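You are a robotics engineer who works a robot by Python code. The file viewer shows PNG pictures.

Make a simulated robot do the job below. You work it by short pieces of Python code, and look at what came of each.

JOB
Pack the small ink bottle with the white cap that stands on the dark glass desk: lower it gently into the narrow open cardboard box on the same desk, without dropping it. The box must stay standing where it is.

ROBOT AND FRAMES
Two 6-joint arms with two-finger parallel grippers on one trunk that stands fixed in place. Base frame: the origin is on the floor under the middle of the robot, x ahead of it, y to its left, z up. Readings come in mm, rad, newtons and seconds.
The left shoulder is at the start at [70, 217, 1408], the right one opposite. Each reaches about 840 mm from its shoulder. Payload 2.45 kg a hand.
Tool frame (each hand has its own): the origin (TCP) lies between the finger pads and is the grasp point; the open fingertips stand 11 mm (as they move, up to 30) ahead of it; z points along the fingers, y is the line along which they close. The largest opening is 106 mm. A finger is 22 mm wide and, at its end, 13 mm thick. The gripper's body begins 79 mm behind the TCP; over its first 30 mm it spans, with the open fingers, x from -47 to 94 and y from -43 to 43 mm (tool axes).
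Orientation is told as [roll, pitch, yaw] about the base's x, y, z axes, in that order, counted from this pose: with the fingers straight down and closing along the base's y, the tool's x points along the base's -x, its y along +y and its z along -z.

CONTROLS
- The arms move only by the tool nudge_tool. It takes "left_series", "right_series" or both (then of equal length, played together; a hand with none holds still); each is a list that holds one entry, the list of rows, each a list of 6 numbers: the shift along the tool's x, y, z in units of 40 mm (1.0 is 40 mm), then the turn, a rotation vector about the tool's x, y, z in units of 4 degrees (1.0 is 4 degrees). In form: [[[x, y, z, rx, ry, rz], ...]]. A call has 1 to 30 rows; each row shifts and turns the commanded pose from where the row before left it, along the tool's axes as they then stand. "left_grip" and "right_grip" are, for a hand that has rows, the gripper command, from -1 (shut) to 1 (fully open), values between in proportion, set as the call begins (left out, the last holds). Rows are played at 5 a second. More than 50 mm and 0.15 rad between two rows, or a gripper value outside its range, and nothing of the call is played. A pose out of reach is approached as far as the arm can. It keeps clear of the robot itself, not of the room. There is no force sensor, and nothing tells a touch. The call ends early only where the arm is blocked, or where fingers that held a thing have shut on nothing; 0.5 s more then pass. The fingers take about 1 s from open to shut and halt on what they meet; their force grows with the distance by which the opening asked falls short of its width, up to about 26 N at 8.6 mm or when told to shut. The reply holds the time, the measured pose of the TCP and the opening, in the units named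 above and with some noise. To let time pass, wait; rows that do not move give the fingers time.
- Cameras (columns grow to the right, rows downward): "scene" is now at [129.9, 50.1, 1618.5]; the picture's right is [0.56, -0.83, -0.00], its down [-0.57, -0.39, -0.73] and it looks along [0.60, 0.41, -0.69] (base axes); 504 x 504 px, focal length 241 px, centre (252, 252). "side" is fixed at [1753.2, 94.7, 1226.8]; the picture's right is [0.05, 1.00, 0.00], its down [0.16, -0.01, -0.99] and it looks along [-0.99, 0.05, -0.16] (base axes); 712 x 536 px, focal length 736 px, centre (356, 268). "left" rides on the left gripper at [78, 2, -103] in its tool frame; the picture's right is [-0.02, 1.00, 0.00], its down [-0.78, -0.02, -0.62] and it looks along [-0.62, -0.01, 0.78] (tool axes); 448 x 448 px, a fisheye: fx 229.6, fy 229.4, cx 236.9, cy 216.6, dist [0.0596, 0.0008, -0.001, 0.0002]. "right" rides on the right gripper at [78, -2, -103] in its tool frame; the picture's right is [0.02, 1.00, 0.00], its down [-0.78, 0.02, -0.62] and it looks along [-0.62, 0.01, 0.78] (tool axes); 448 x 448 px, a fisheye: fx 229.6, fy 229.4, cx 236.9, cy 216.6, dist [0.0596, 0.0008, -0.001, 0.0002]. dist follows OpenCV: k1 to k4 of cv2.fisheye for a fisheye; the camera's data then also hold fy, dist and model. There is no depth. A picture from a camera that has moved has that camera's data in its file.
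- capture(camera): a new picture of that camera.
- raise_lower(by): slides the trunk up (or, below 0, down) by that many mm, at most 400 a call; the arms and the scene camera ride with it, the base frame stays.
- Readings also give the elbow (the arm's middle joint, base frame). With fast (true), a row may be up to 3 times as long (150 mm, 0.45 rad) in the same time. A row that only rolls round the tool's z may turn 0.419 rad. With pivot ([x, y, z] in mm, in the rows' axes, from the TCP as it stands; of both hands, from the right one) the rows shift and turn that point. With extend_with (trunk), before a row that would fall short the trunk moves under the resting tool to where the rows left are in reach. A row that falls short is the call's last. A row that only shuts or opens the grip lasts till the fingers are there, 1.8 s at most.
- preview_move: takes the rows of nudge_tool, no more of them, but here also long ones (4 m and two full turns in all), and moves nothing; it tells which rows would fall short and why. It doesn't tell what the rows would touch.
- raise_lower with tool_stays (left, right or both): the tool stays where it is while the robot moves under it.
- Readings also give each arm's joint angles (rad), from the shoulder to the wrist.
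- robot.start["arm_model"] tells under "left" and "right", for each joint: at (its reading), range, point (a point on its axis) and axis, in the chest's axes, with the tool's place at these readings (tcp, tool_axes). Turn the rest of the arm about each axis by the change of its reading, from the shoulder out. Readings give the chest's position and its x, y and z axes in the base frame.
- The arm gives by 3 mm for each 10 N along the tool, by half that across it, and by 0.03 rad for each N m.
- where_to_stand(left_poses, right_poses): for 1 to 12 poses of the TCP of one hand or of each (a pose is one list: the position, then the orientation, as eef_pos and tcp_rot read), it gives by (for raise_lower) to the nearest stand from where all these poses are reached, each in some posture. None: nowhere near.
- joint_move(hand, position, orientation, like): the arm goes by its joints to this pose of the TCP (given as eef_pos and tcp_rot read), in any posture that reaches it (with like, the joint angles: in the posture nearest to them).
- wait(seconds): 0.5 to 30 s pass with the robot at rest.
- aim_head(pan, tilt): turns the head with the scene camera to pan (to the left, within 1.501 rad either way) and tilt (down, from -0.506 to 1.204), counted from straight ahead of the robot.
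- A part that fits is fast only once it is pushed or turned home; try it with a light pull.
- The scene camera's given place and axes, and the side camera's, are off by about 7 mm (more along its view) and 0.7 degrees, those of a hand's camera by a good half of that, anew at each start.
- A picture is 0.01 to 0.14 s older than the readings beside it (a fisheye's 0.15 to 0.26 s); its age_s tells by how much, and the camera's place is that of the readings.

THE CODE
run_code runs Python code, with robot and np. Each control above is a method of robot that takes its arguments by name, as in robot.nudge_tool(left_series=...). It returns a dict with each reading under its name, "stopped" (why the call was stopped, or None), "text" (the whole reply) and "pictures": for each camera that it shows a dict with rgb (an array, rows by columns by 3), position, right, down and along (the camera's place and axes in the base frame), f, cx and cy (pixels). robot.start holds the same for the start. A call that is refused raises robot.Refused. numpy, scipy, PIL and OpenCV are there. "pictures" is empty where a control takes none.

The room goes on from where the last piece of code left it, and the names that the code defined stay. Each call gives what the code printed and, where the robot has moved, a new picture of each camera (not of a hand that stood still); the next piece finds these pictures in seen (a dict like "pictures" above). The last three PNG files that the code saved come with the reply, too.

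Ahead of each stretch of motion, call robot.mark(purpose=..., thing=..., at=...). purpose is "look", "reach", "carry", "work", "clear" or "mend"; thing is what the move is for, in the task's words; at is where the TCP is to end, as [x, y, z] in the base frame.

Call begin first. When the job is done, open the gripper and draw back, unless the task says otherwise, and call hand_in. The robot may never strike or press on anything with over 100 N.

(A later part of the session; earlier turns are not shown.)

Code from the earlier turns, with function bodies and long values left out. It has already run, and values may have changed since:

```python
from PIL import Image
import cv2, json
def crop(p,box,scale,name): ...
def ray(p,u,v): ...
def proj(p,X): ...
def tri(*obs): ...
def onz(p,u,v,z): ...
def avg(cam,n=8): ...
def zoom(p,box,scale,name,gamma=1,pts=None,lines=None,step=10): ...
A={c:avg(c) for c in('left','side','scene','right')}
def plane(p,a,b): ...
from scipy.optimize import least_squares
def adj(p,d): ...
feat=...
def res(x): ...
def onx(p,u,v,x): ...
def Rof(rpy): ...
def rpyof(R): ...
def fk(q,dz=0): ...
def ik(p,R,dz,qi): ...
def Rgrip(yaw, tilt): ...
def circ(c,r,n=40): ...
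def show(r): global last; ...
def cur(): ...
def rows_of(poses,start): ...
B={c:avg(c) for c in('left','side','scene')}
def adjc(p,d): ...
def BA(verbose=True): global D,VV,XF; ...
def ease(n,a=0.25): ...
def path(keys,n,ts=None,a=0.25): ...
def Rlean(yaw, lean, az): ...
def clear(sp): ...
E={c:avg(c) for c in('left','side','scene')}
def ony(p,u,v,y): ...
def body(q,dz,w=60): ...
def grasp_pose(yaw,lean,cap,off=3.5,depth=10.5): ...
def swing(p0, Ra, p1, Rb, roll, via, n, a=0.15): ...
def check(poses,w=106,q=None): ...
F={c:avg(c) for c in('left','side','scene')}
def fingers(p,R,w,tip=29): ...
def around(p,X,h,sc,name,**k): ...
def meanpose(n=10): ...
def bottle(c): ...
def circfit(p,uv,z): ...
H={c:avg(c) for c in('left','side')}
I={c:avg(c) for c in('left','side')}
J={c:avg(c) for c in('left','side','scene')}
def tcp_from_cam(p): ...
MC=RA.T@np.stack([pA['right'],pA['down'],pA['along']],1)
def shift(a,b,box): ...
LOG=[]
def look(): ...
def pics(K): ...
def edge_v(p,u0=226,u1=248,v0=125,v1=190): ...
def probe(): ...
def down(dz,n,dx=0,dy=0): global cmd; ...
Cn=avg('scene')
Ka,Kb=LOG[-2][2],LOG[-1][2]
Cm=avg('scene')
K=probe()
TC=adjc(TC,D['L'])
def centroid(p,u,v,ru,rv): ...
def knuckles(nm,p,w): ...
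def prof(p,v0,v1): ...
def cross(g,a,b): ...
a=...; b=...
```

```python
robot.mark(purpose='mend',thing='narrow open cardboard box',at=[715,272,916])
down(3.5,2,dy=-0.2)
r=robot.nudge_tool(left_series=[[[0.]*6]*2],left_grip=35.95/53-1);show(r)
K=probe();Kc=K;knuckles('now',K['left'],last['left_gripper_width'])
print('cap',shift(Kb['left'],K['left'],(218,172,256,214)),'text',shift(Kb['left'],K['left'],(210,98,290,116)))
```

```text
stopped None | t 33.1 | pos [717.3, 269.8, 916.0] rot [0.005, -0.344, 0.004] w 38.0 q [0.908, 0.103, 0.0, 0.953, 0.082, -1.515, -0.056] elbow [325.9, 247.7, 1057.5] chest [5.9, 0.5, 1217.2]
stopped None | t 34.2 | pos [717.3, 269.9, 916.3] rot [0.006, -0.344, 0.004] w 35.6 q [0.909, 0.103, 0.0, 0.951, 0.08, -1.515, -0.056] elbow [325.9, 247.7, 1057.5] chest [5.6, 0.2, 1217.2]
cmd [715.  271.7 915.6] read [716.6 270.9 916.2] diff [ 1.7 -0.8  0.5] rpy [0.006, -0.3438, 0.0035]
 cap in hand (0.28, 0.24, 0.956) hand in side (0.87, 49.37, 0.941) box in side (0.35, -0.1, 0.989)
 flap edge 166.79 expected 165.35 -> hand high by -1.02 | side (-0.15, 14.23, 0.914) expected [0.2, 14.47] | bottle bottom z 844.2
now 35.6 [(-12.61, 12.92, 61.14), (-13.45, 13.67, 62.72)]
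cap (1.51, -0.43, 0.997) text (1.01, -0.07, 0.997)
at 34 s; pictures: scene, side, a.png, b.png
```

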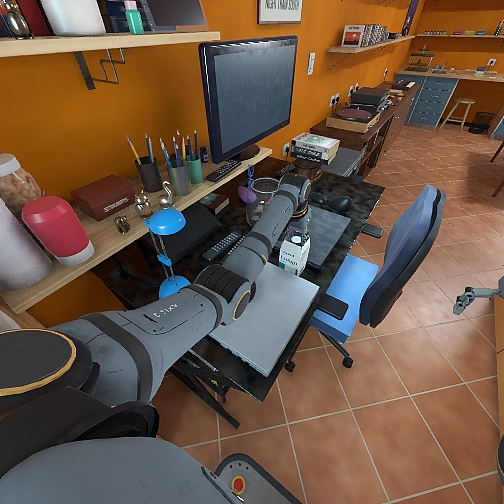

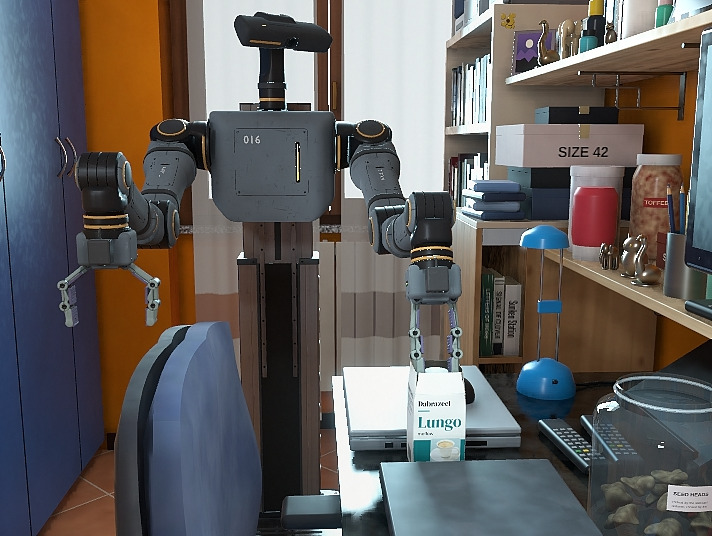

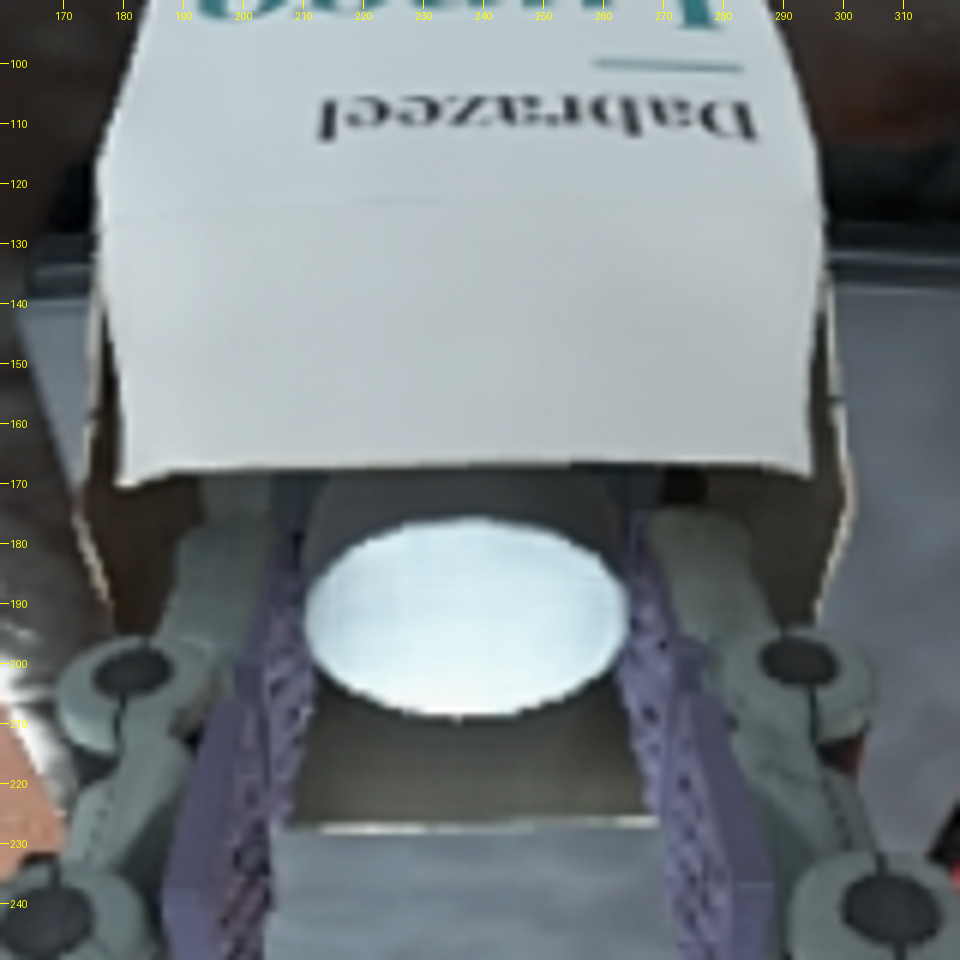

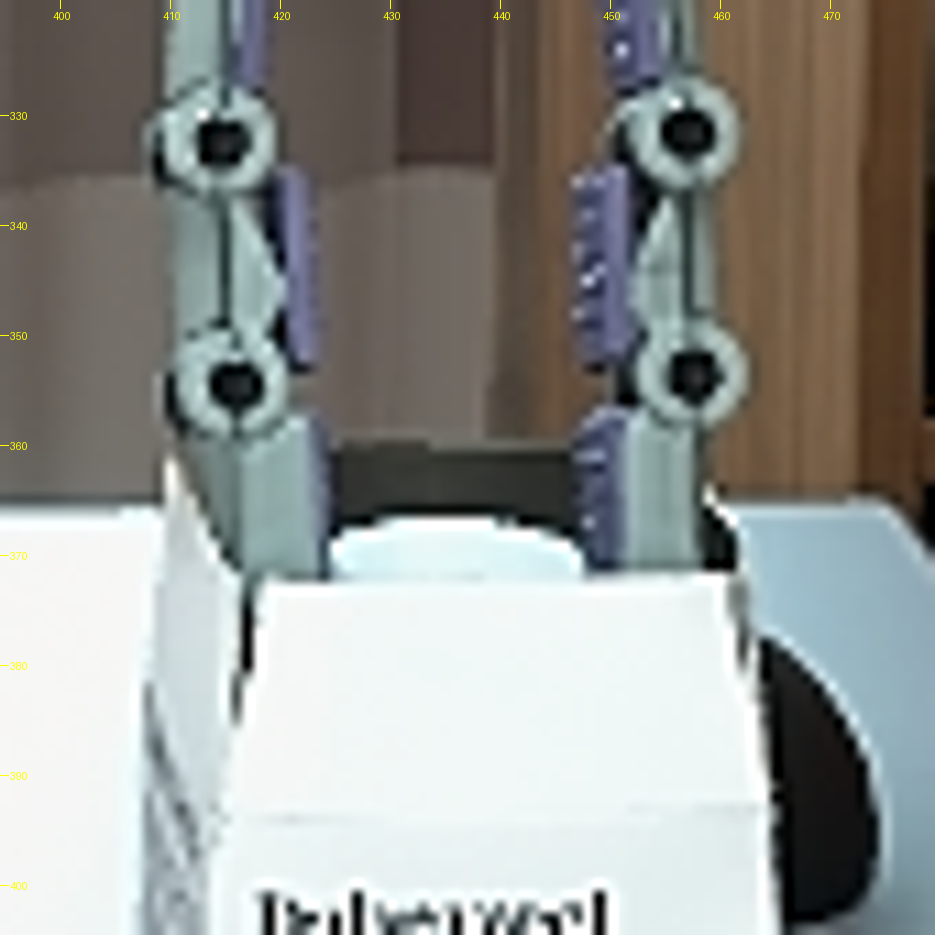

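```python
robot.mark(purpose='mend',thing='small ink bottle with the white cap',at=[715,272,913])
down(2.2,2)
K=probe();knuckles('now',K['left'],last['left_gripper_width'])
print('cap',shift(Kc['left'],K['left'],(218,172,256,214)),'text',shift(Kc['left'],K['left'],(210,98,290,116)))
```

```text
stopped None | t 35.0 | pos [715.8, 270.5, 914.8] rot [0.006, -0.344, 0.002] w 35.6 q [0.904, 0.105, 0.0, 0.955, 0.084, -1.511, -0.058] elbow [321.0, 249.1, 1056.8] chest [4.9, -1.2, 1216.4]
cmd [715.  271.7 913.4] read [718.  270.4 915.7] diff [ 3.  -1.3  2.3] rpy [0.0031, -0.3468, 0.0038]
 cap in hand (0.31, 0.22, 0.956) hand in side (0.71, 49.48, 0.948) box in side (0.22, -0.28, 0.991)
 flap edge 167.18 expected 168.49 -> hand high by 0.9 | side (-0.27, 14.38, 0.909) expected [0.17, 15.93] | bottle bottom z 842.0
now 35.6 [(-12.6, 12.92, 61.12), (-13.45, 13.67, 62.72)]
cap (0.02, 0.02, 1.0) text (0.07, 0.38, 0.996)
at 35 s; pictures: scene, side, a.png, b.png
```

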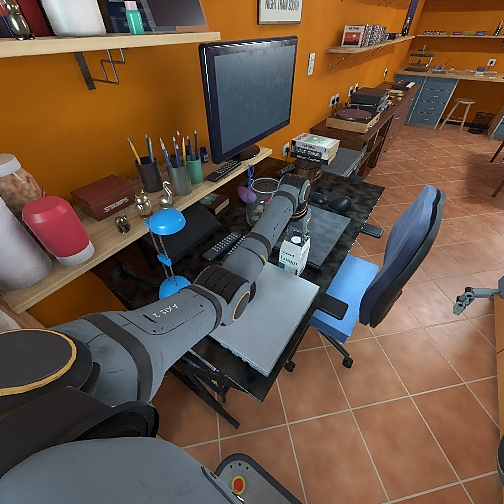

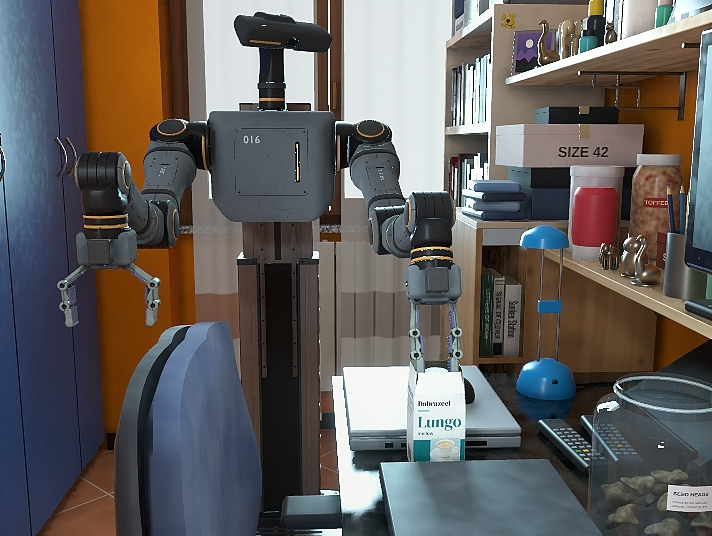

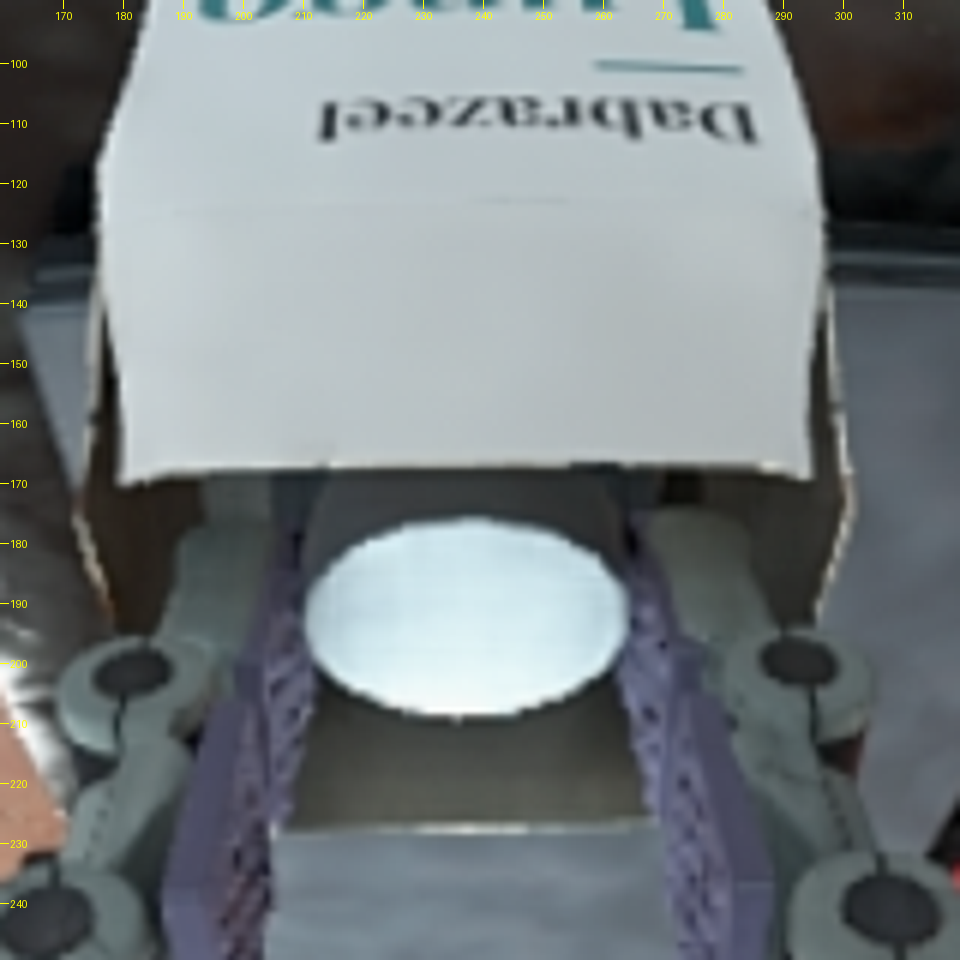

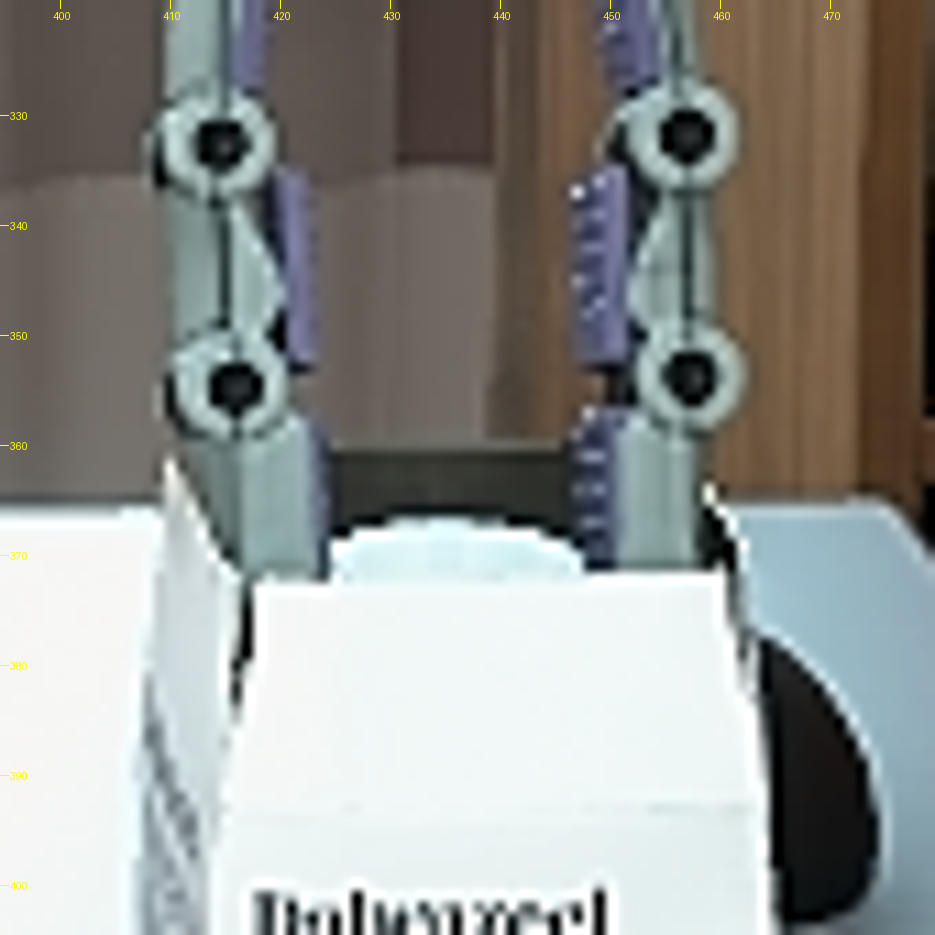

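```python
def kn(p,guess):
    pts=[centroid(p,*g) for g in guess];return pts
G0=[(110,227,8,7),(365,222,8,7),(83,274,10,10),(395,269,10,10)]
def guess(w): return [(237-(w+23.5)*1.87/2,203,9,6),(237+(w+23.5)*1.87/2,201,9,6),(237-(w+23.5)*2.3/2,243,11,9),(237+(w+23.5)*2.3/2,241,11,9)]
for nm,p,g in(('106',B['left'],G0),('106',E['left'],G0),('51.94',H['left'],guess(52.5)),('grip',J['left'],guess(35.7)),('open39',Kb['left'],guess(38)),('now',K['left'],guess(36))):
    pts=kn(p,g);X=[onx(TC,*a,12.5) for a in pts]
    print(nm,np.array(pts).round(1).tolist(),'k1',round(X[1][1]-X[0][1],2),'z',round((X[0][2]+X[1][2])/2,1),'k2',round(X[3][1]-X[2][1],2),'z',round((X[2][2]+X[3][2])/2,1))
zoom(K['left'],(160,160,220,220),16,'a.png',0.55);zoom(K['left'],(255,160,315,220),16,'b.png',0.55)
zoom(H['left'],(260,165,325,225),15,'c.png',0.6)
```

```text
106 [[111.1, 224.9], [364.5, 221.0], [82.9, 273.2], [394.2, 269.1]] k1 131.84 z -18.6 k2 133.51 z -50.8
106 [[111.4, 224.6], [364.6, 220.8], [83.0, 273.0], [394.3, 268.9]] k1 131.88 z -18.4 k2 133.63 z -50.7
51.94 [[166.3, 203.4], [307.7, 200.9], [148.6, 245.3], [326.7, 242.5]] k1 78.1 z -0.6 k2 79.87 z -32.9
grip [[182.3, 201.8], [292.3, 200.1], [168.0, 243.3], [307.5, 241.3]] k1 60.57 z 0.4 k2 62.08 z -31.6
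open39 [[179.7, 202.0], [293.2, 200.1], [164.7, 243.6], [311.6, 241.4]] k1 62.5 z 0.3 k2 65.44 z -31.8
now [[181.7, 201.8], [292.7, 200.0], [167.2, 243.4], [308.2, 241.5]] k1 61.12 z 0.5 k2 62.72 z -31.7
at 35 s; pictures: a.png, b.png, c.png
```

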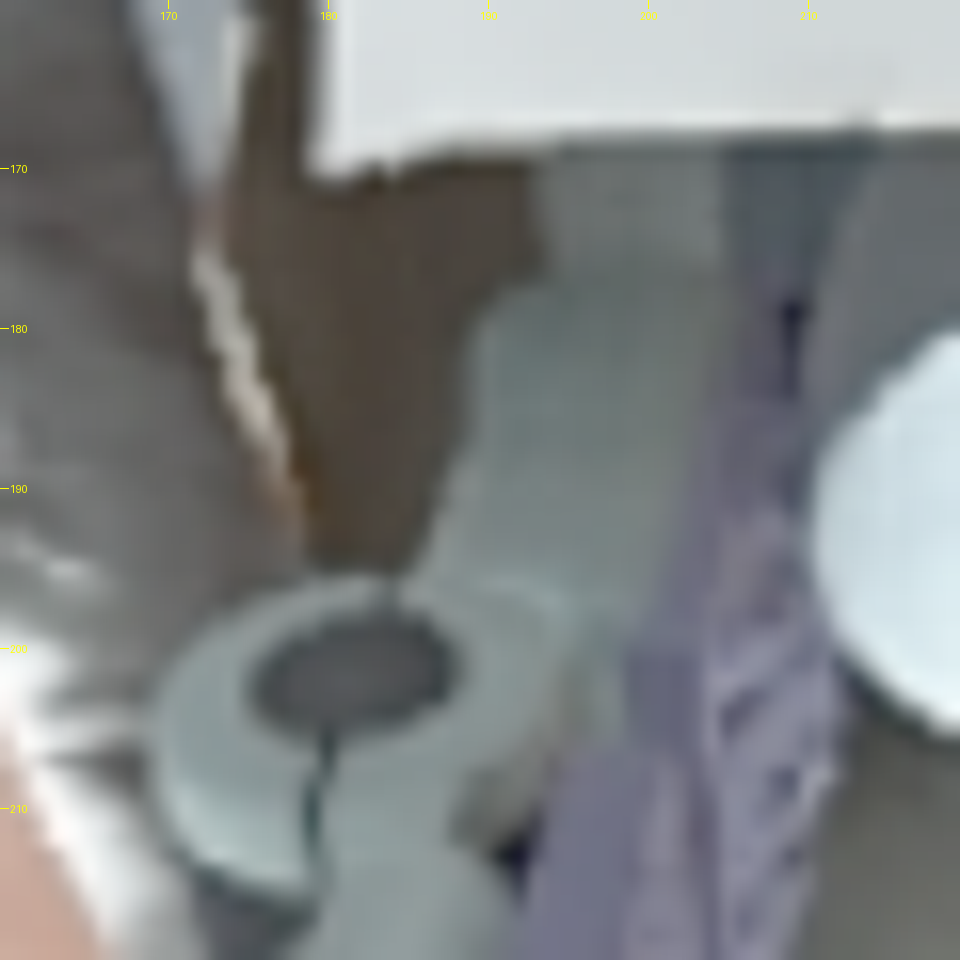

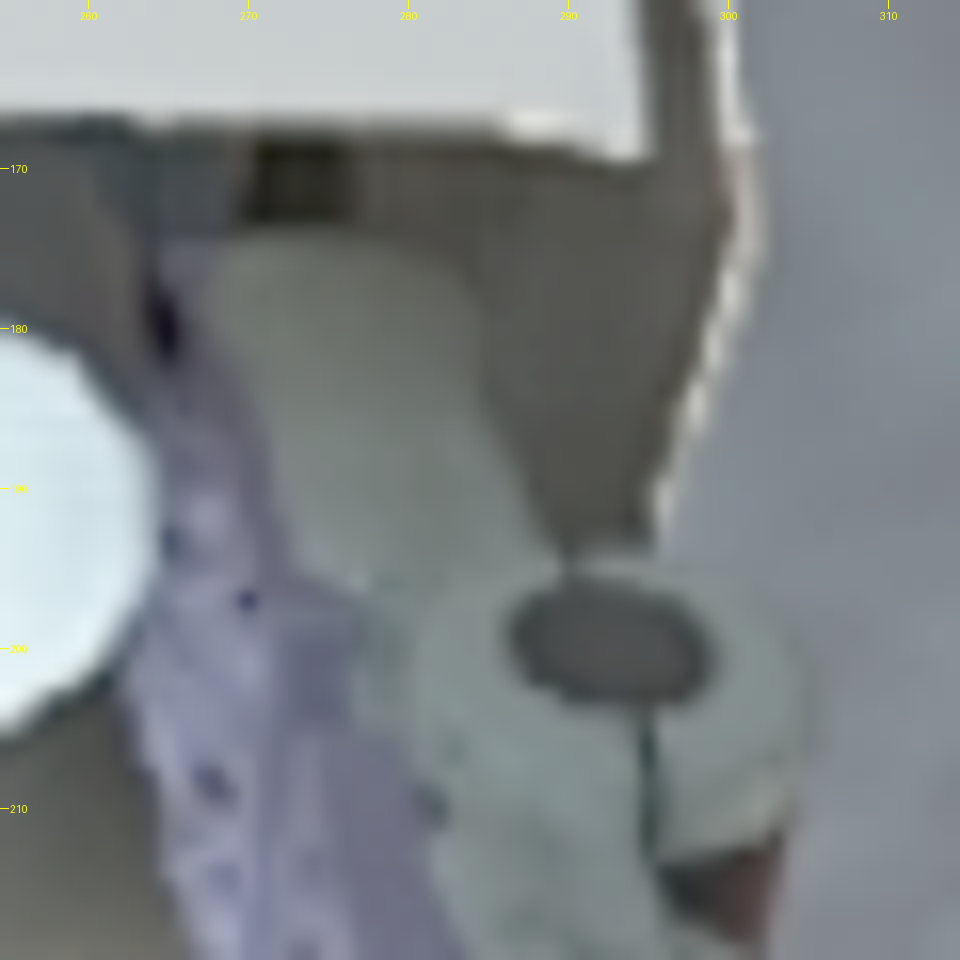

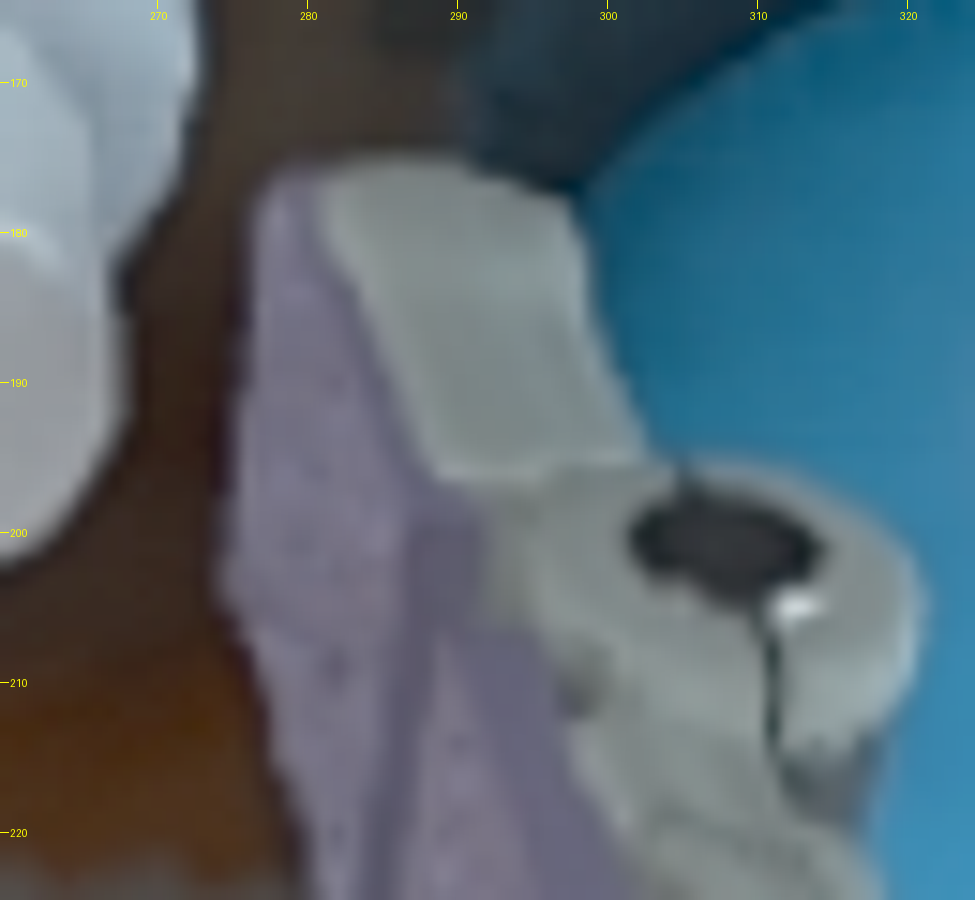

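```python
LJ=adjc(J['left'],D['L'])
# small per-view corrections so that the rim corners agree
def refit(p,obs):
    def f(d): return np.r_[np.concatenate([proj(adjc(p,d),XF[k])[0]-uv for k,uv in obs.items()])/0.5,d[:3]/1.5,d[3:]/0.004]
    o=least_squares(f,np.zeros(6),x_scale='jac');return adjc(p,o.x)
LJ=refit(LJ,{'rim_n-':(197.7,99.7),'rim_n+':(280,99.5),'side-_n':(191.3,104),'side-_f':(202.5,157)})
L3r=refit(VV['L3'],{k:feat[k]['L3'] for k in feat if 'L3' in feat[k] and k[:3] in('rim','sid','fol')})
Lr=refit(VV['L'],{k:feat[k]['L'] for k in feat if 'L' in feat[k] and k[:3] in('rim','sid','fol')})
def ortho(p,z,sc=4):
    xs=np.arange(680,762,1/sc);ys=np.arange(228,310,1/sc);Y,X=np.meshgrid(ys,xs)
    uv=proj(p,np.c_[X.ravel(),Y.ravel(),np.full(X.size,z)]).reshape(*X.shape,2).astype(np.float32)
    return cv2.remap(p['rgb'],uv[...,0],uv[...,1],cv2.INTER_CUBIC)
def nrm(a): 
    g=a.astype(float);m=g[180:240,100:220].mean();return (g*150/m).clip(0,255).astype(np.uint8)
Image.fromarray(np.vstack([np.hstack([nrm(ortho(p,z)) for p in(L3r,Lr,LJ)]) for z in(860,845,830)])).save('a.png')
for nm,(x0,x1,y0,y1) in {'centre':(724,742,255,285),'-y':(724,746,238,260),'+y':(728,750,275,298),'all':(726,746,242,296)}.items():
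    out=[]
    for q in(Lr,LJ):
        sc=[];zs=np.arange(810,880,2)
        for z in zs:
            a,b=[ortho(p,z,1).astype(float).mean(2)[x0-680:x1-680,y0-228:y1-228].ravel() for p in(L3r,q)]
            sc.append(np.corrcoef(a,b)[0,1])
        out.append((int(zs[np.argmax(sc)]),round(max(sc),3)))
    print(nm,out)
```

```text
centre [(836, np.float64(0.903)), (842, np.float64(0.889))]
-y [(870, np.float64(0.841)), (852, np.float64(0.971))]
+y [(836, np.float64(0.982)), (838, np.float64(0.954))]
all [(840, np.float64(0.951)), (842, np.float64(0.933))]
at 35 s; pictures: a.png
```

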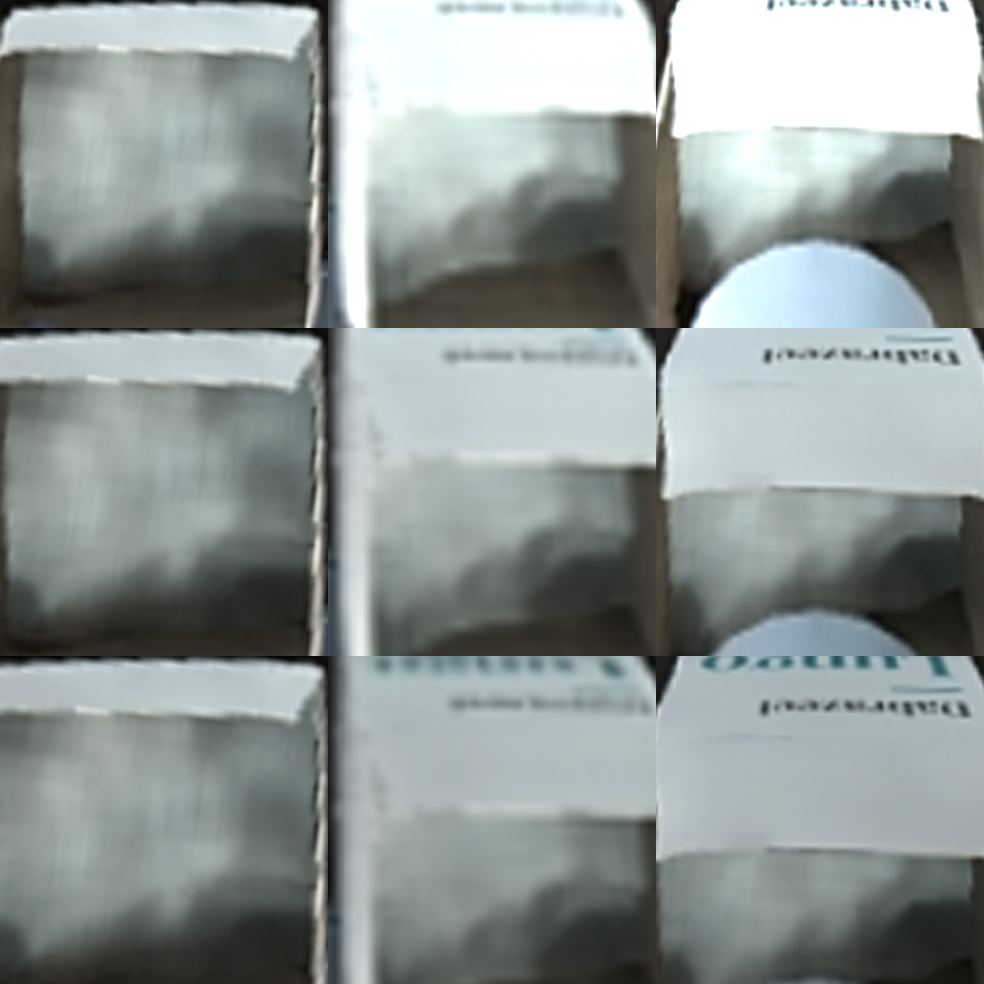

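```python
Kd=K
robot.mark(purpose='clear',thing='small ink bottle with the white cap',at=[715,272,920])
down(-6.2,2)
K=probe();knuckles('now',K['left'],last['left_gripper_width'])
print('cap',shift(Kd['left'],K['left'],(218,172,256,214)),'text',shift(Kd['left'],K['left'],(210,98,290,116)))
```

```text
stopped None | t 35.8 | pos [715.6, 270.3, 919.3] rot [0.005, -0.342, 0.005] w 35.6 q [0.911, 0.105, 0.0, 0.955, 0.082, -1.522, -0.056] elbow [322.5, 249.0, 1059.0] chest [4.8, -0.7, 1217.0]
cmd [715.  271.7 919.6] read [717.9 271.6 918.5] diff [ 2.9 -0.1 -1.2] rpy [0.0034, -0.341, 0.0048]
 cap in hand (0.27, 0.19, 0.956) hand in side (1.36, 48.02, 0.944) box in side (0.96, -1.84, 0.998)
 flap edge 168.73 expected 159.83 -> hand high by -6.57 | side (0.39, 12.91, 0.92) expected [0.26, 11.81] | bottle bottom z 848.2
now 35.6 [(-12.55, 12.88, 61.03), (-13.41, 13.63, 62.64)]
cap (-0.02, 0.0, 1.0) text (0.1, 1.09, 0.998)
at 36 s; pictures: scene, side, a.png, b.png
```

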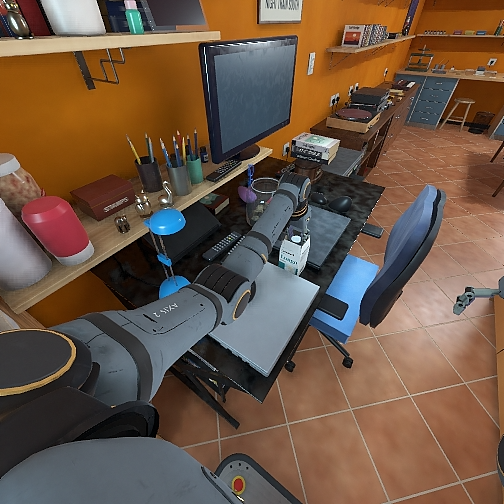

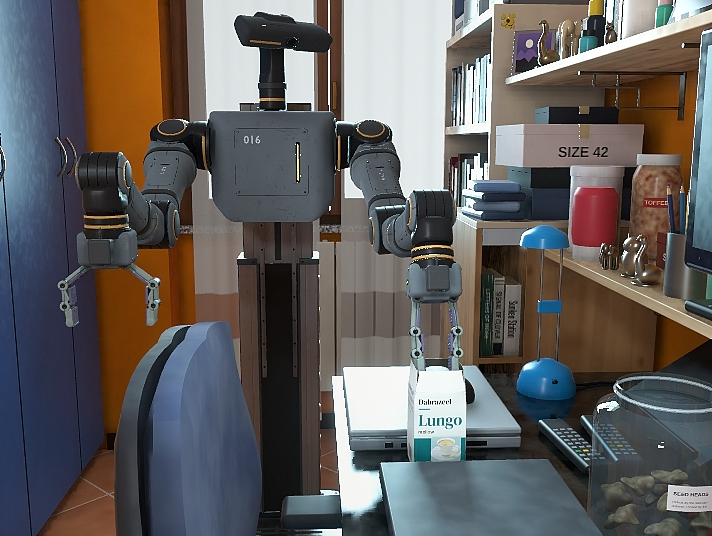

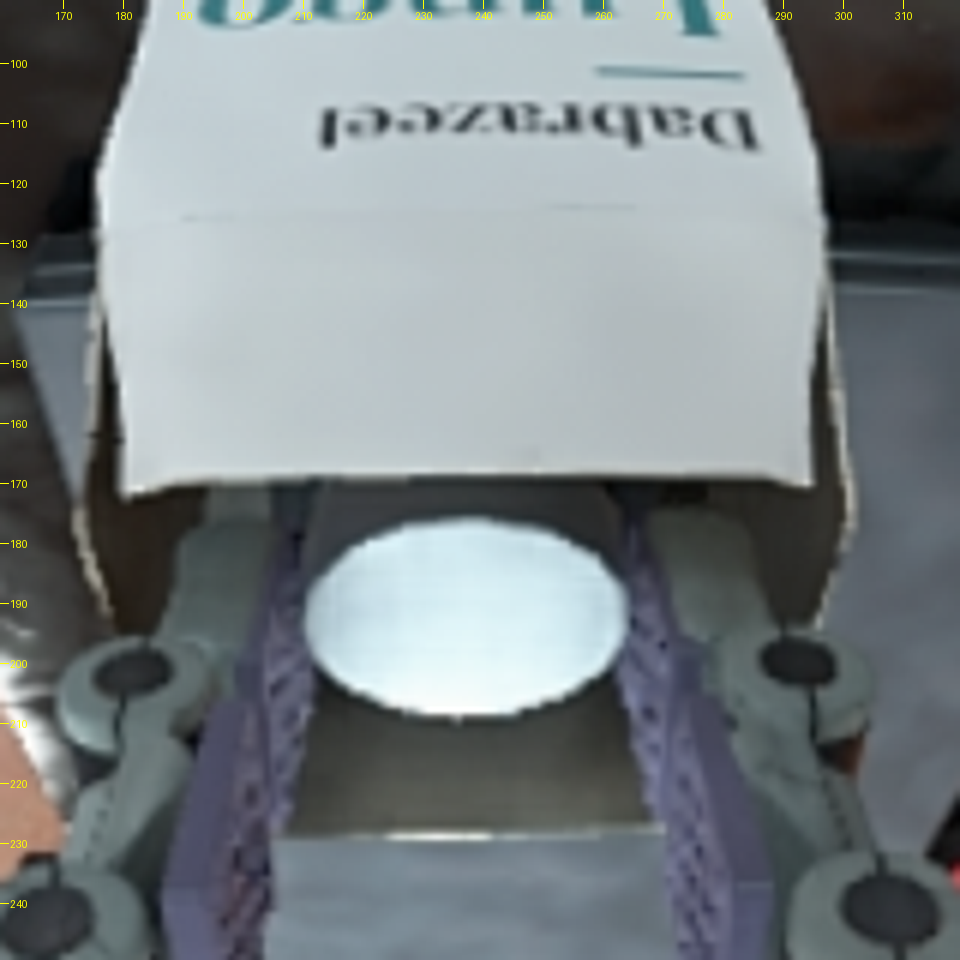

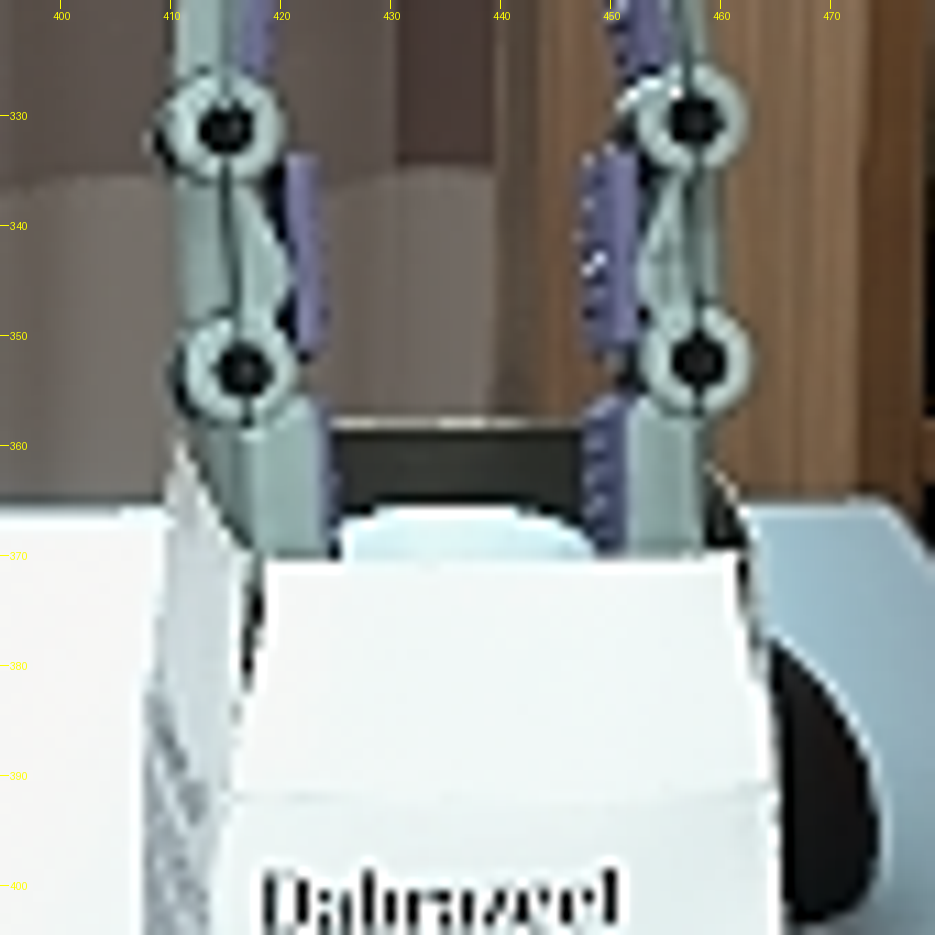

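```python
Ke=K
robot.mark(purpose='mend',thing='narrow open cardboard box',at=[715,271,915])
down(4.6,3,dy=-0.3)
r=robot.wait(seconds=0.5);show(r)
K=probe();knuckles('down',K['left'],last['left_gripper_width']);Kf=K
r=robot.nudge_tool(left_series=[[[0.]*6]*2],left_grip=-1);show(r)
K=probe();knuckles('shut',K['left'],last['left_gripper_width']);Kg=K
print('cap',shift(Ke['left'],K['left'],(218,172,256,214)),'text',shift(Ke['left'],K['left'],(210,98,290,116)))
```

```text
stopped None | t 36.8 | pos [715.2, 271.4, 915.2] rot [0.007, -0.344, 0.005] w 35.6 q [0.904, 0.103, 0.0, 0.958, 0.08, -1.515, -0.056] elbow [321.3, 248.7, 1059.9] chest [5.6, 0.5, 1217.1]
stopped None | t 37.3 | pos [715.2, 271.3, 915.2] rot [0.007, -0.344, 0.005] w 35.6 q [0.902, 0.103, 0.0, 0.958, 0.08, -1.515, -0.056] elbow [321.2, 247.4, 1056.2] chest [5.6, 0.6, 1217.0]
cmd [715.  271.4 915. ] read [717.4 270.5 914.7] diff [ 2.5 -0.9 -0.3] rpy [0.0045, -0.3451, 0.0066]
 cap in hand (0.29, 0.2, 0.957) hand in side (0.78, 49.89, 0.927) box in side (0.8, -0.16, 0.993)
 flap edge 168.88 expected 166.18 -> hand high by -1.89 | side (-0.04, 14.7, 0.911) expected [-0.01, 14.87] | bottle bottom z 843.6
down 35.6 [(-12.55, 12.9, 61.05), (-13.42, 13.64, 62.66)]
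stopped None | t 38.1 | pos [714.4, 270.4, 915.0] rot [0.005, -0.347, 0.003] w 35.6 q [0.897, 0.103, 0.0, 0.967, 0.082, -1.517, -0.054] elbow [319.0, 248.9, 1055.9] chest [5.7, 0.6, 1217.0]
cmd [715.  271.4 915. ] read [717.  271.3 915.6] diff [ 2.  -0.1  0.6] rpy [0.0052, -0.3469, 0.0058]
 cap in hand (0.29, 0.19, 0.959) hand in side (0.75, 49.97, 0.929) box in side (0.76, -0.38, 0.988)
 flap edge 169.49 expected 166.18 -> hand high by -2.32 | side (-0.12, 14.69, 0.901) expected [-0.01, 14.87] | bottle bottom z 843.6
shut 35.6 [(-12.18, 12.48, 60.27), (-13.02, 13.21, 61.83)]
cap (-0.01, 0.01, 1.0) text (0.41, 0.34, 0.99)
at 38 s; pictures: scene, left, side, a.png, b.png
```

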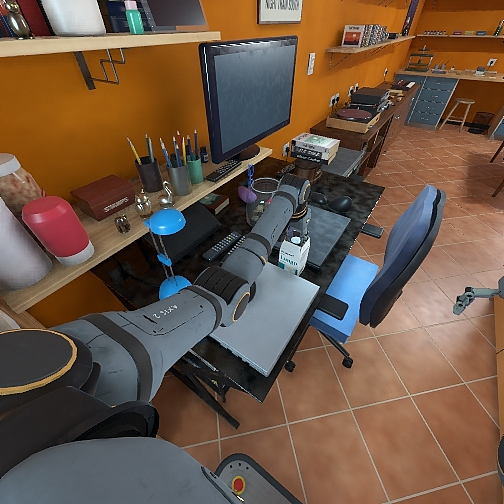

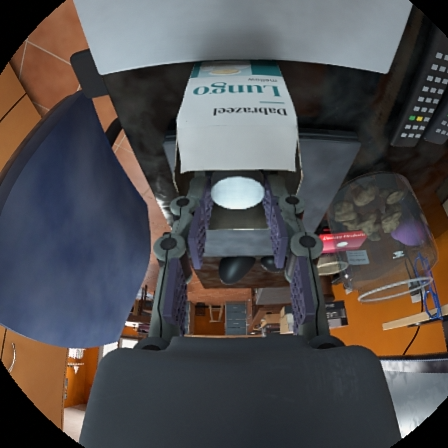

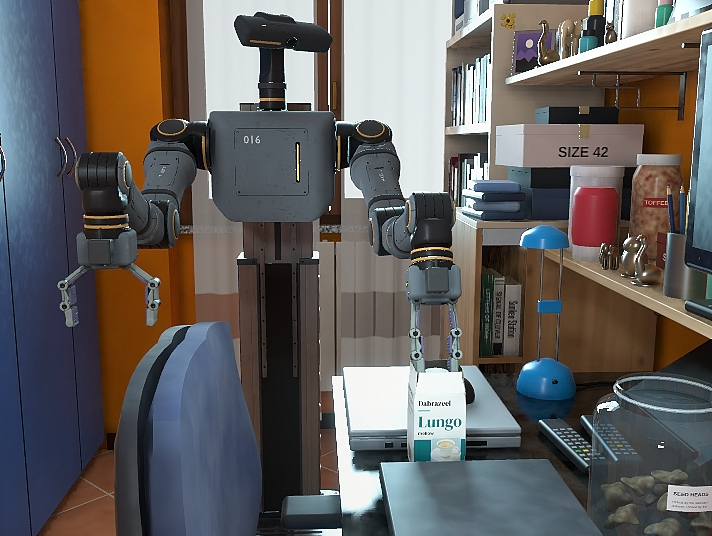

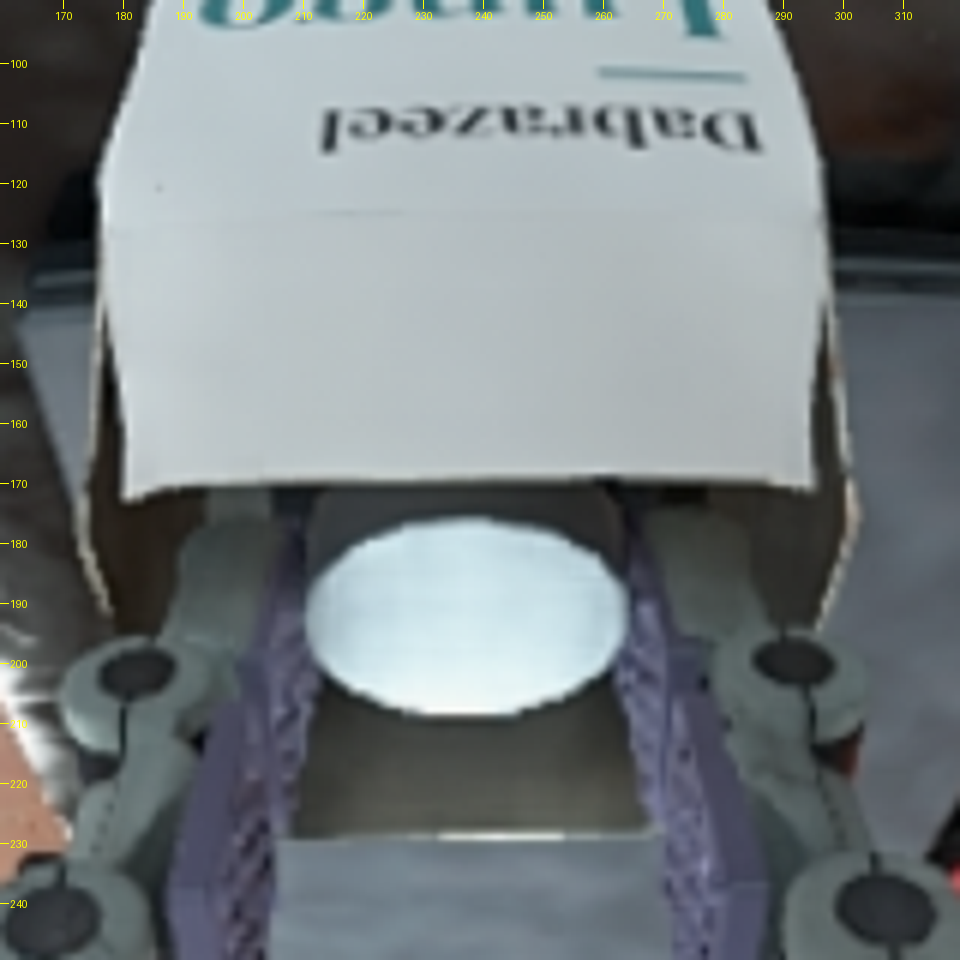

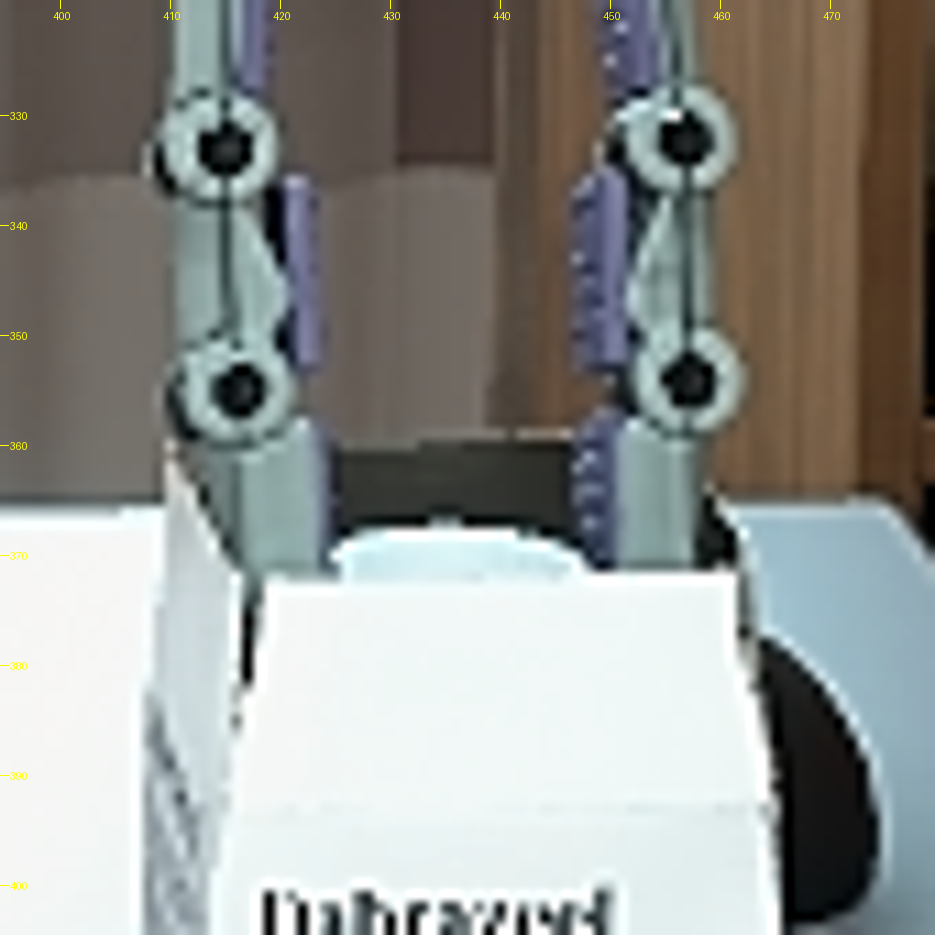

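```python
robot.mark(purpose='mend',thing='small ink bottle with the white cap',at=[715,271,921])
down(-6,3)
K=probe();Kh=K
print('cap',shift(Kg['left'],K['left'],(218,172,256,214)),'text',shift(Kg['left'],K['left'],(210,98,290,116)))
```

```text
stopped None | t 39.2 | pos [714.4, 271.9, 920.0] rot [0.005, -0.343, 0.004] w 35.6 q [0.906, 0.105, 0.0, 0.969, 0.082, -1.529, -0.056] elbow [318.0, 248.1, 1059.0] chest [5.8, 0.6, 1217.0]
cmd [715.  271.4 921. ] read [716.3 271.1 920.7] diff [ 1.4 -0.3 -0.3] rpy [0.0058, -0.3424, 0.0044]
 cap in hand (0.29, 0.18, 0.96) hand in side (1.4, 46.27, 0.94) box in side (1.71, -0.48, 0.986)
 flap edge 166.27 expected 157.95 -> hand high by -6.24 | side (0.53, 11.21, 0.922) expected [0.07, 10.89] | bottle bottom z 849.6
cap (-0.04, -0.09, 0.999) text (-0.14, -2.11, 0.981)
at 39 s; pictures: scene, left, side, a.png, b.png
```

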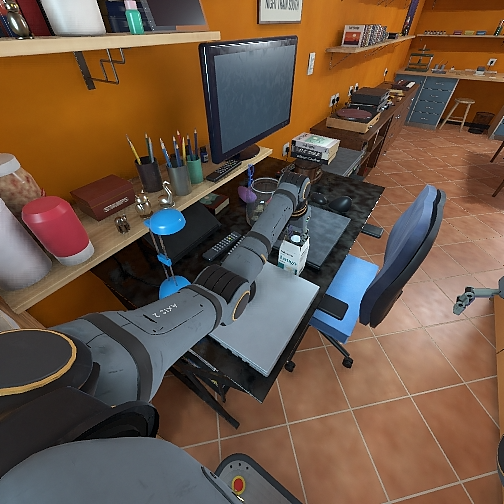

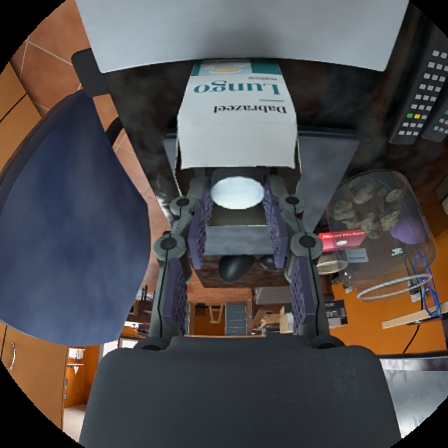

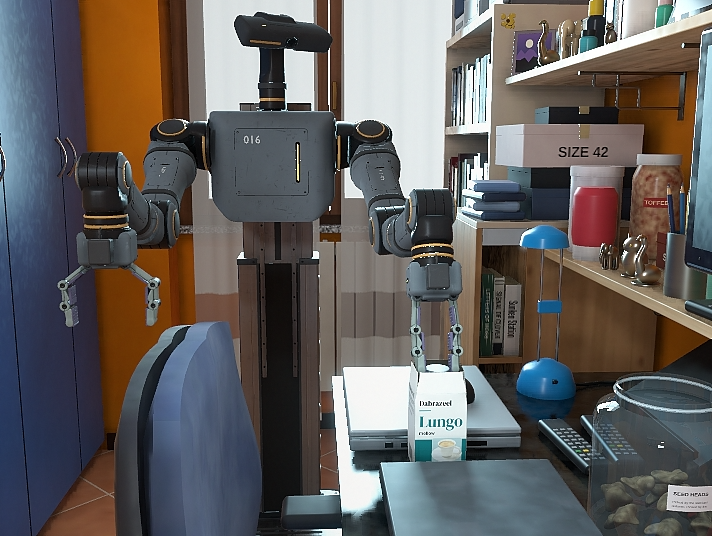

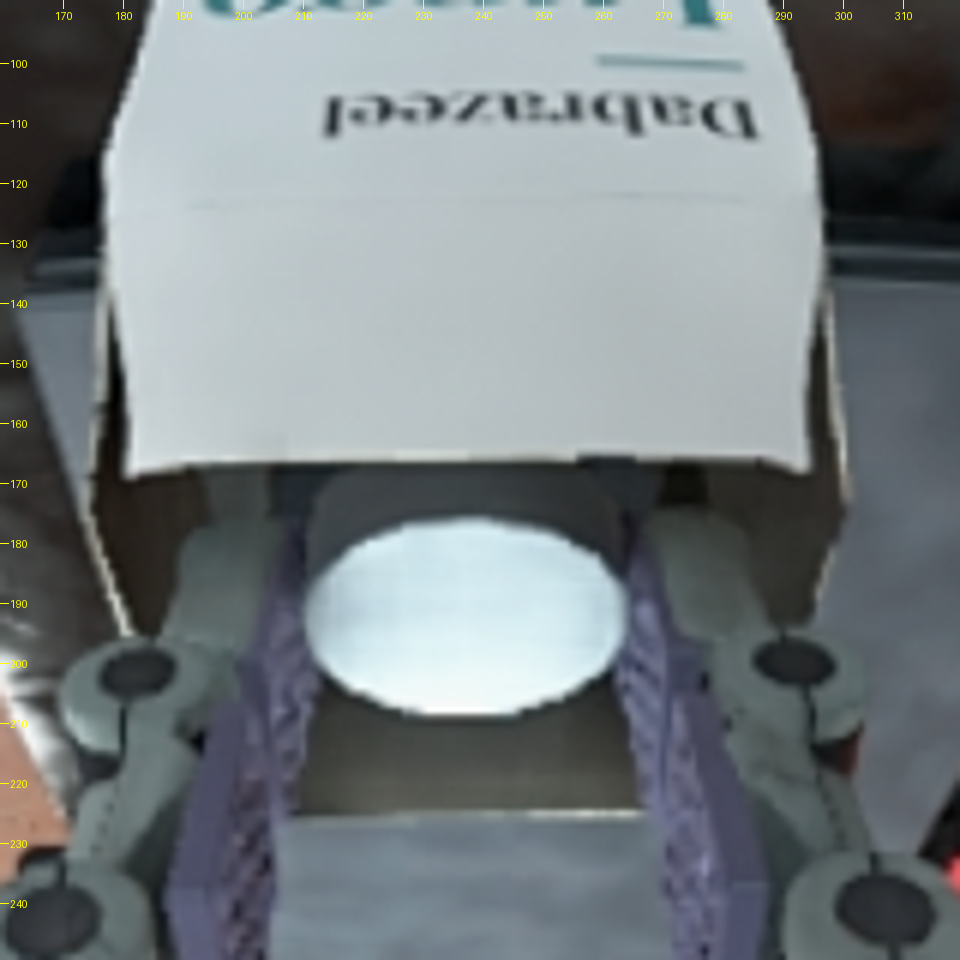

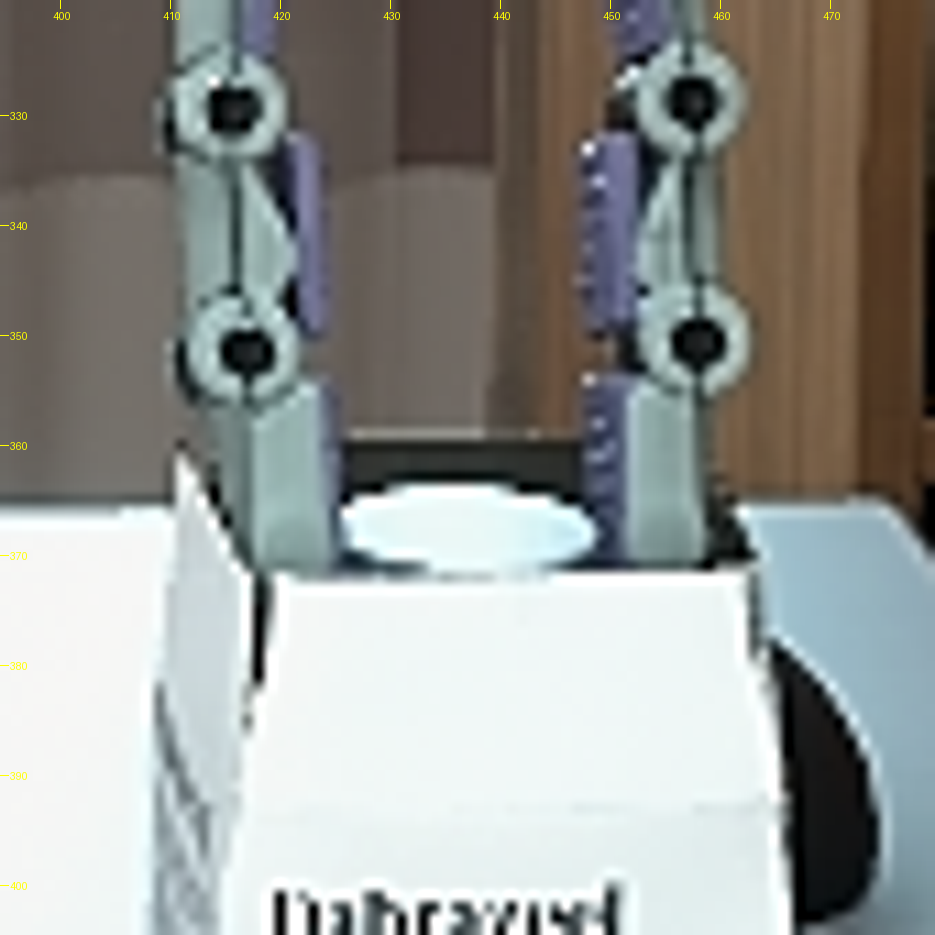

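```python
r=robot.wait(seconds=0.5);show(r)
K=probe();Ki=K
print('text',shift(Kh['left'],K['left'],(210,98,290,116)))
for nm,bx in {'top text':(415,398,452,410),'Lungo':(415,414,463,432),'cup':(428,437,462,459)}.items(): print(nm,shift(J['side'],K['side'],bx))
Ci=avg('scene');print('scene',shift(J['scene'],Ci,(277,250,304,275)),'ref laptop',shift(J['scene'],Ci,(300,274,325,296)))
zoom(Ci,(265,210,325,285),12,'c.png',0.8)
```

```text
stopped None | t 39.7 | pos [714.6, 271.8, 919.9] rot [0.005, -0.343, 0.004] w 35.6 q [0.906, 0.105, 0.0, 0.969, 0.082, -1.529, -0.056] elbow [318.0, 248.1, 1059.0] chest [5.9, 0.7, 1217.0]
cmd [715.  271.4 921. ] read [716.5 271.1 920.6] diff [ 1.6 -0.3 -0.4] rpy [0.0053, -0.3425, 0.0045]
 cap in hand (0.32, 0.12, 0.963) hand in side (1.24, 46.32, 0.944) box in side (1.67, -0.47, 0.985)
 flap edge 160.35 expected 157.95 -> hand high by -1.8 | side (0.25, 11.25, 0.923) expected [0.07, 10.89] | bottle bottom z 849.6
text (0.58, -3.72, 0.987)
top text (1.6, -0.4, 0.942)
Lungo (1.66, -0.5, 0.966)
cup (1.66, -0.49, 0.994)
scene (-0.69, -0.08, 0.99) ref laptop (0.0, -0.02, 0.999)
at 40 s; pictures: scene, side, a.png, b.png, c.png
```

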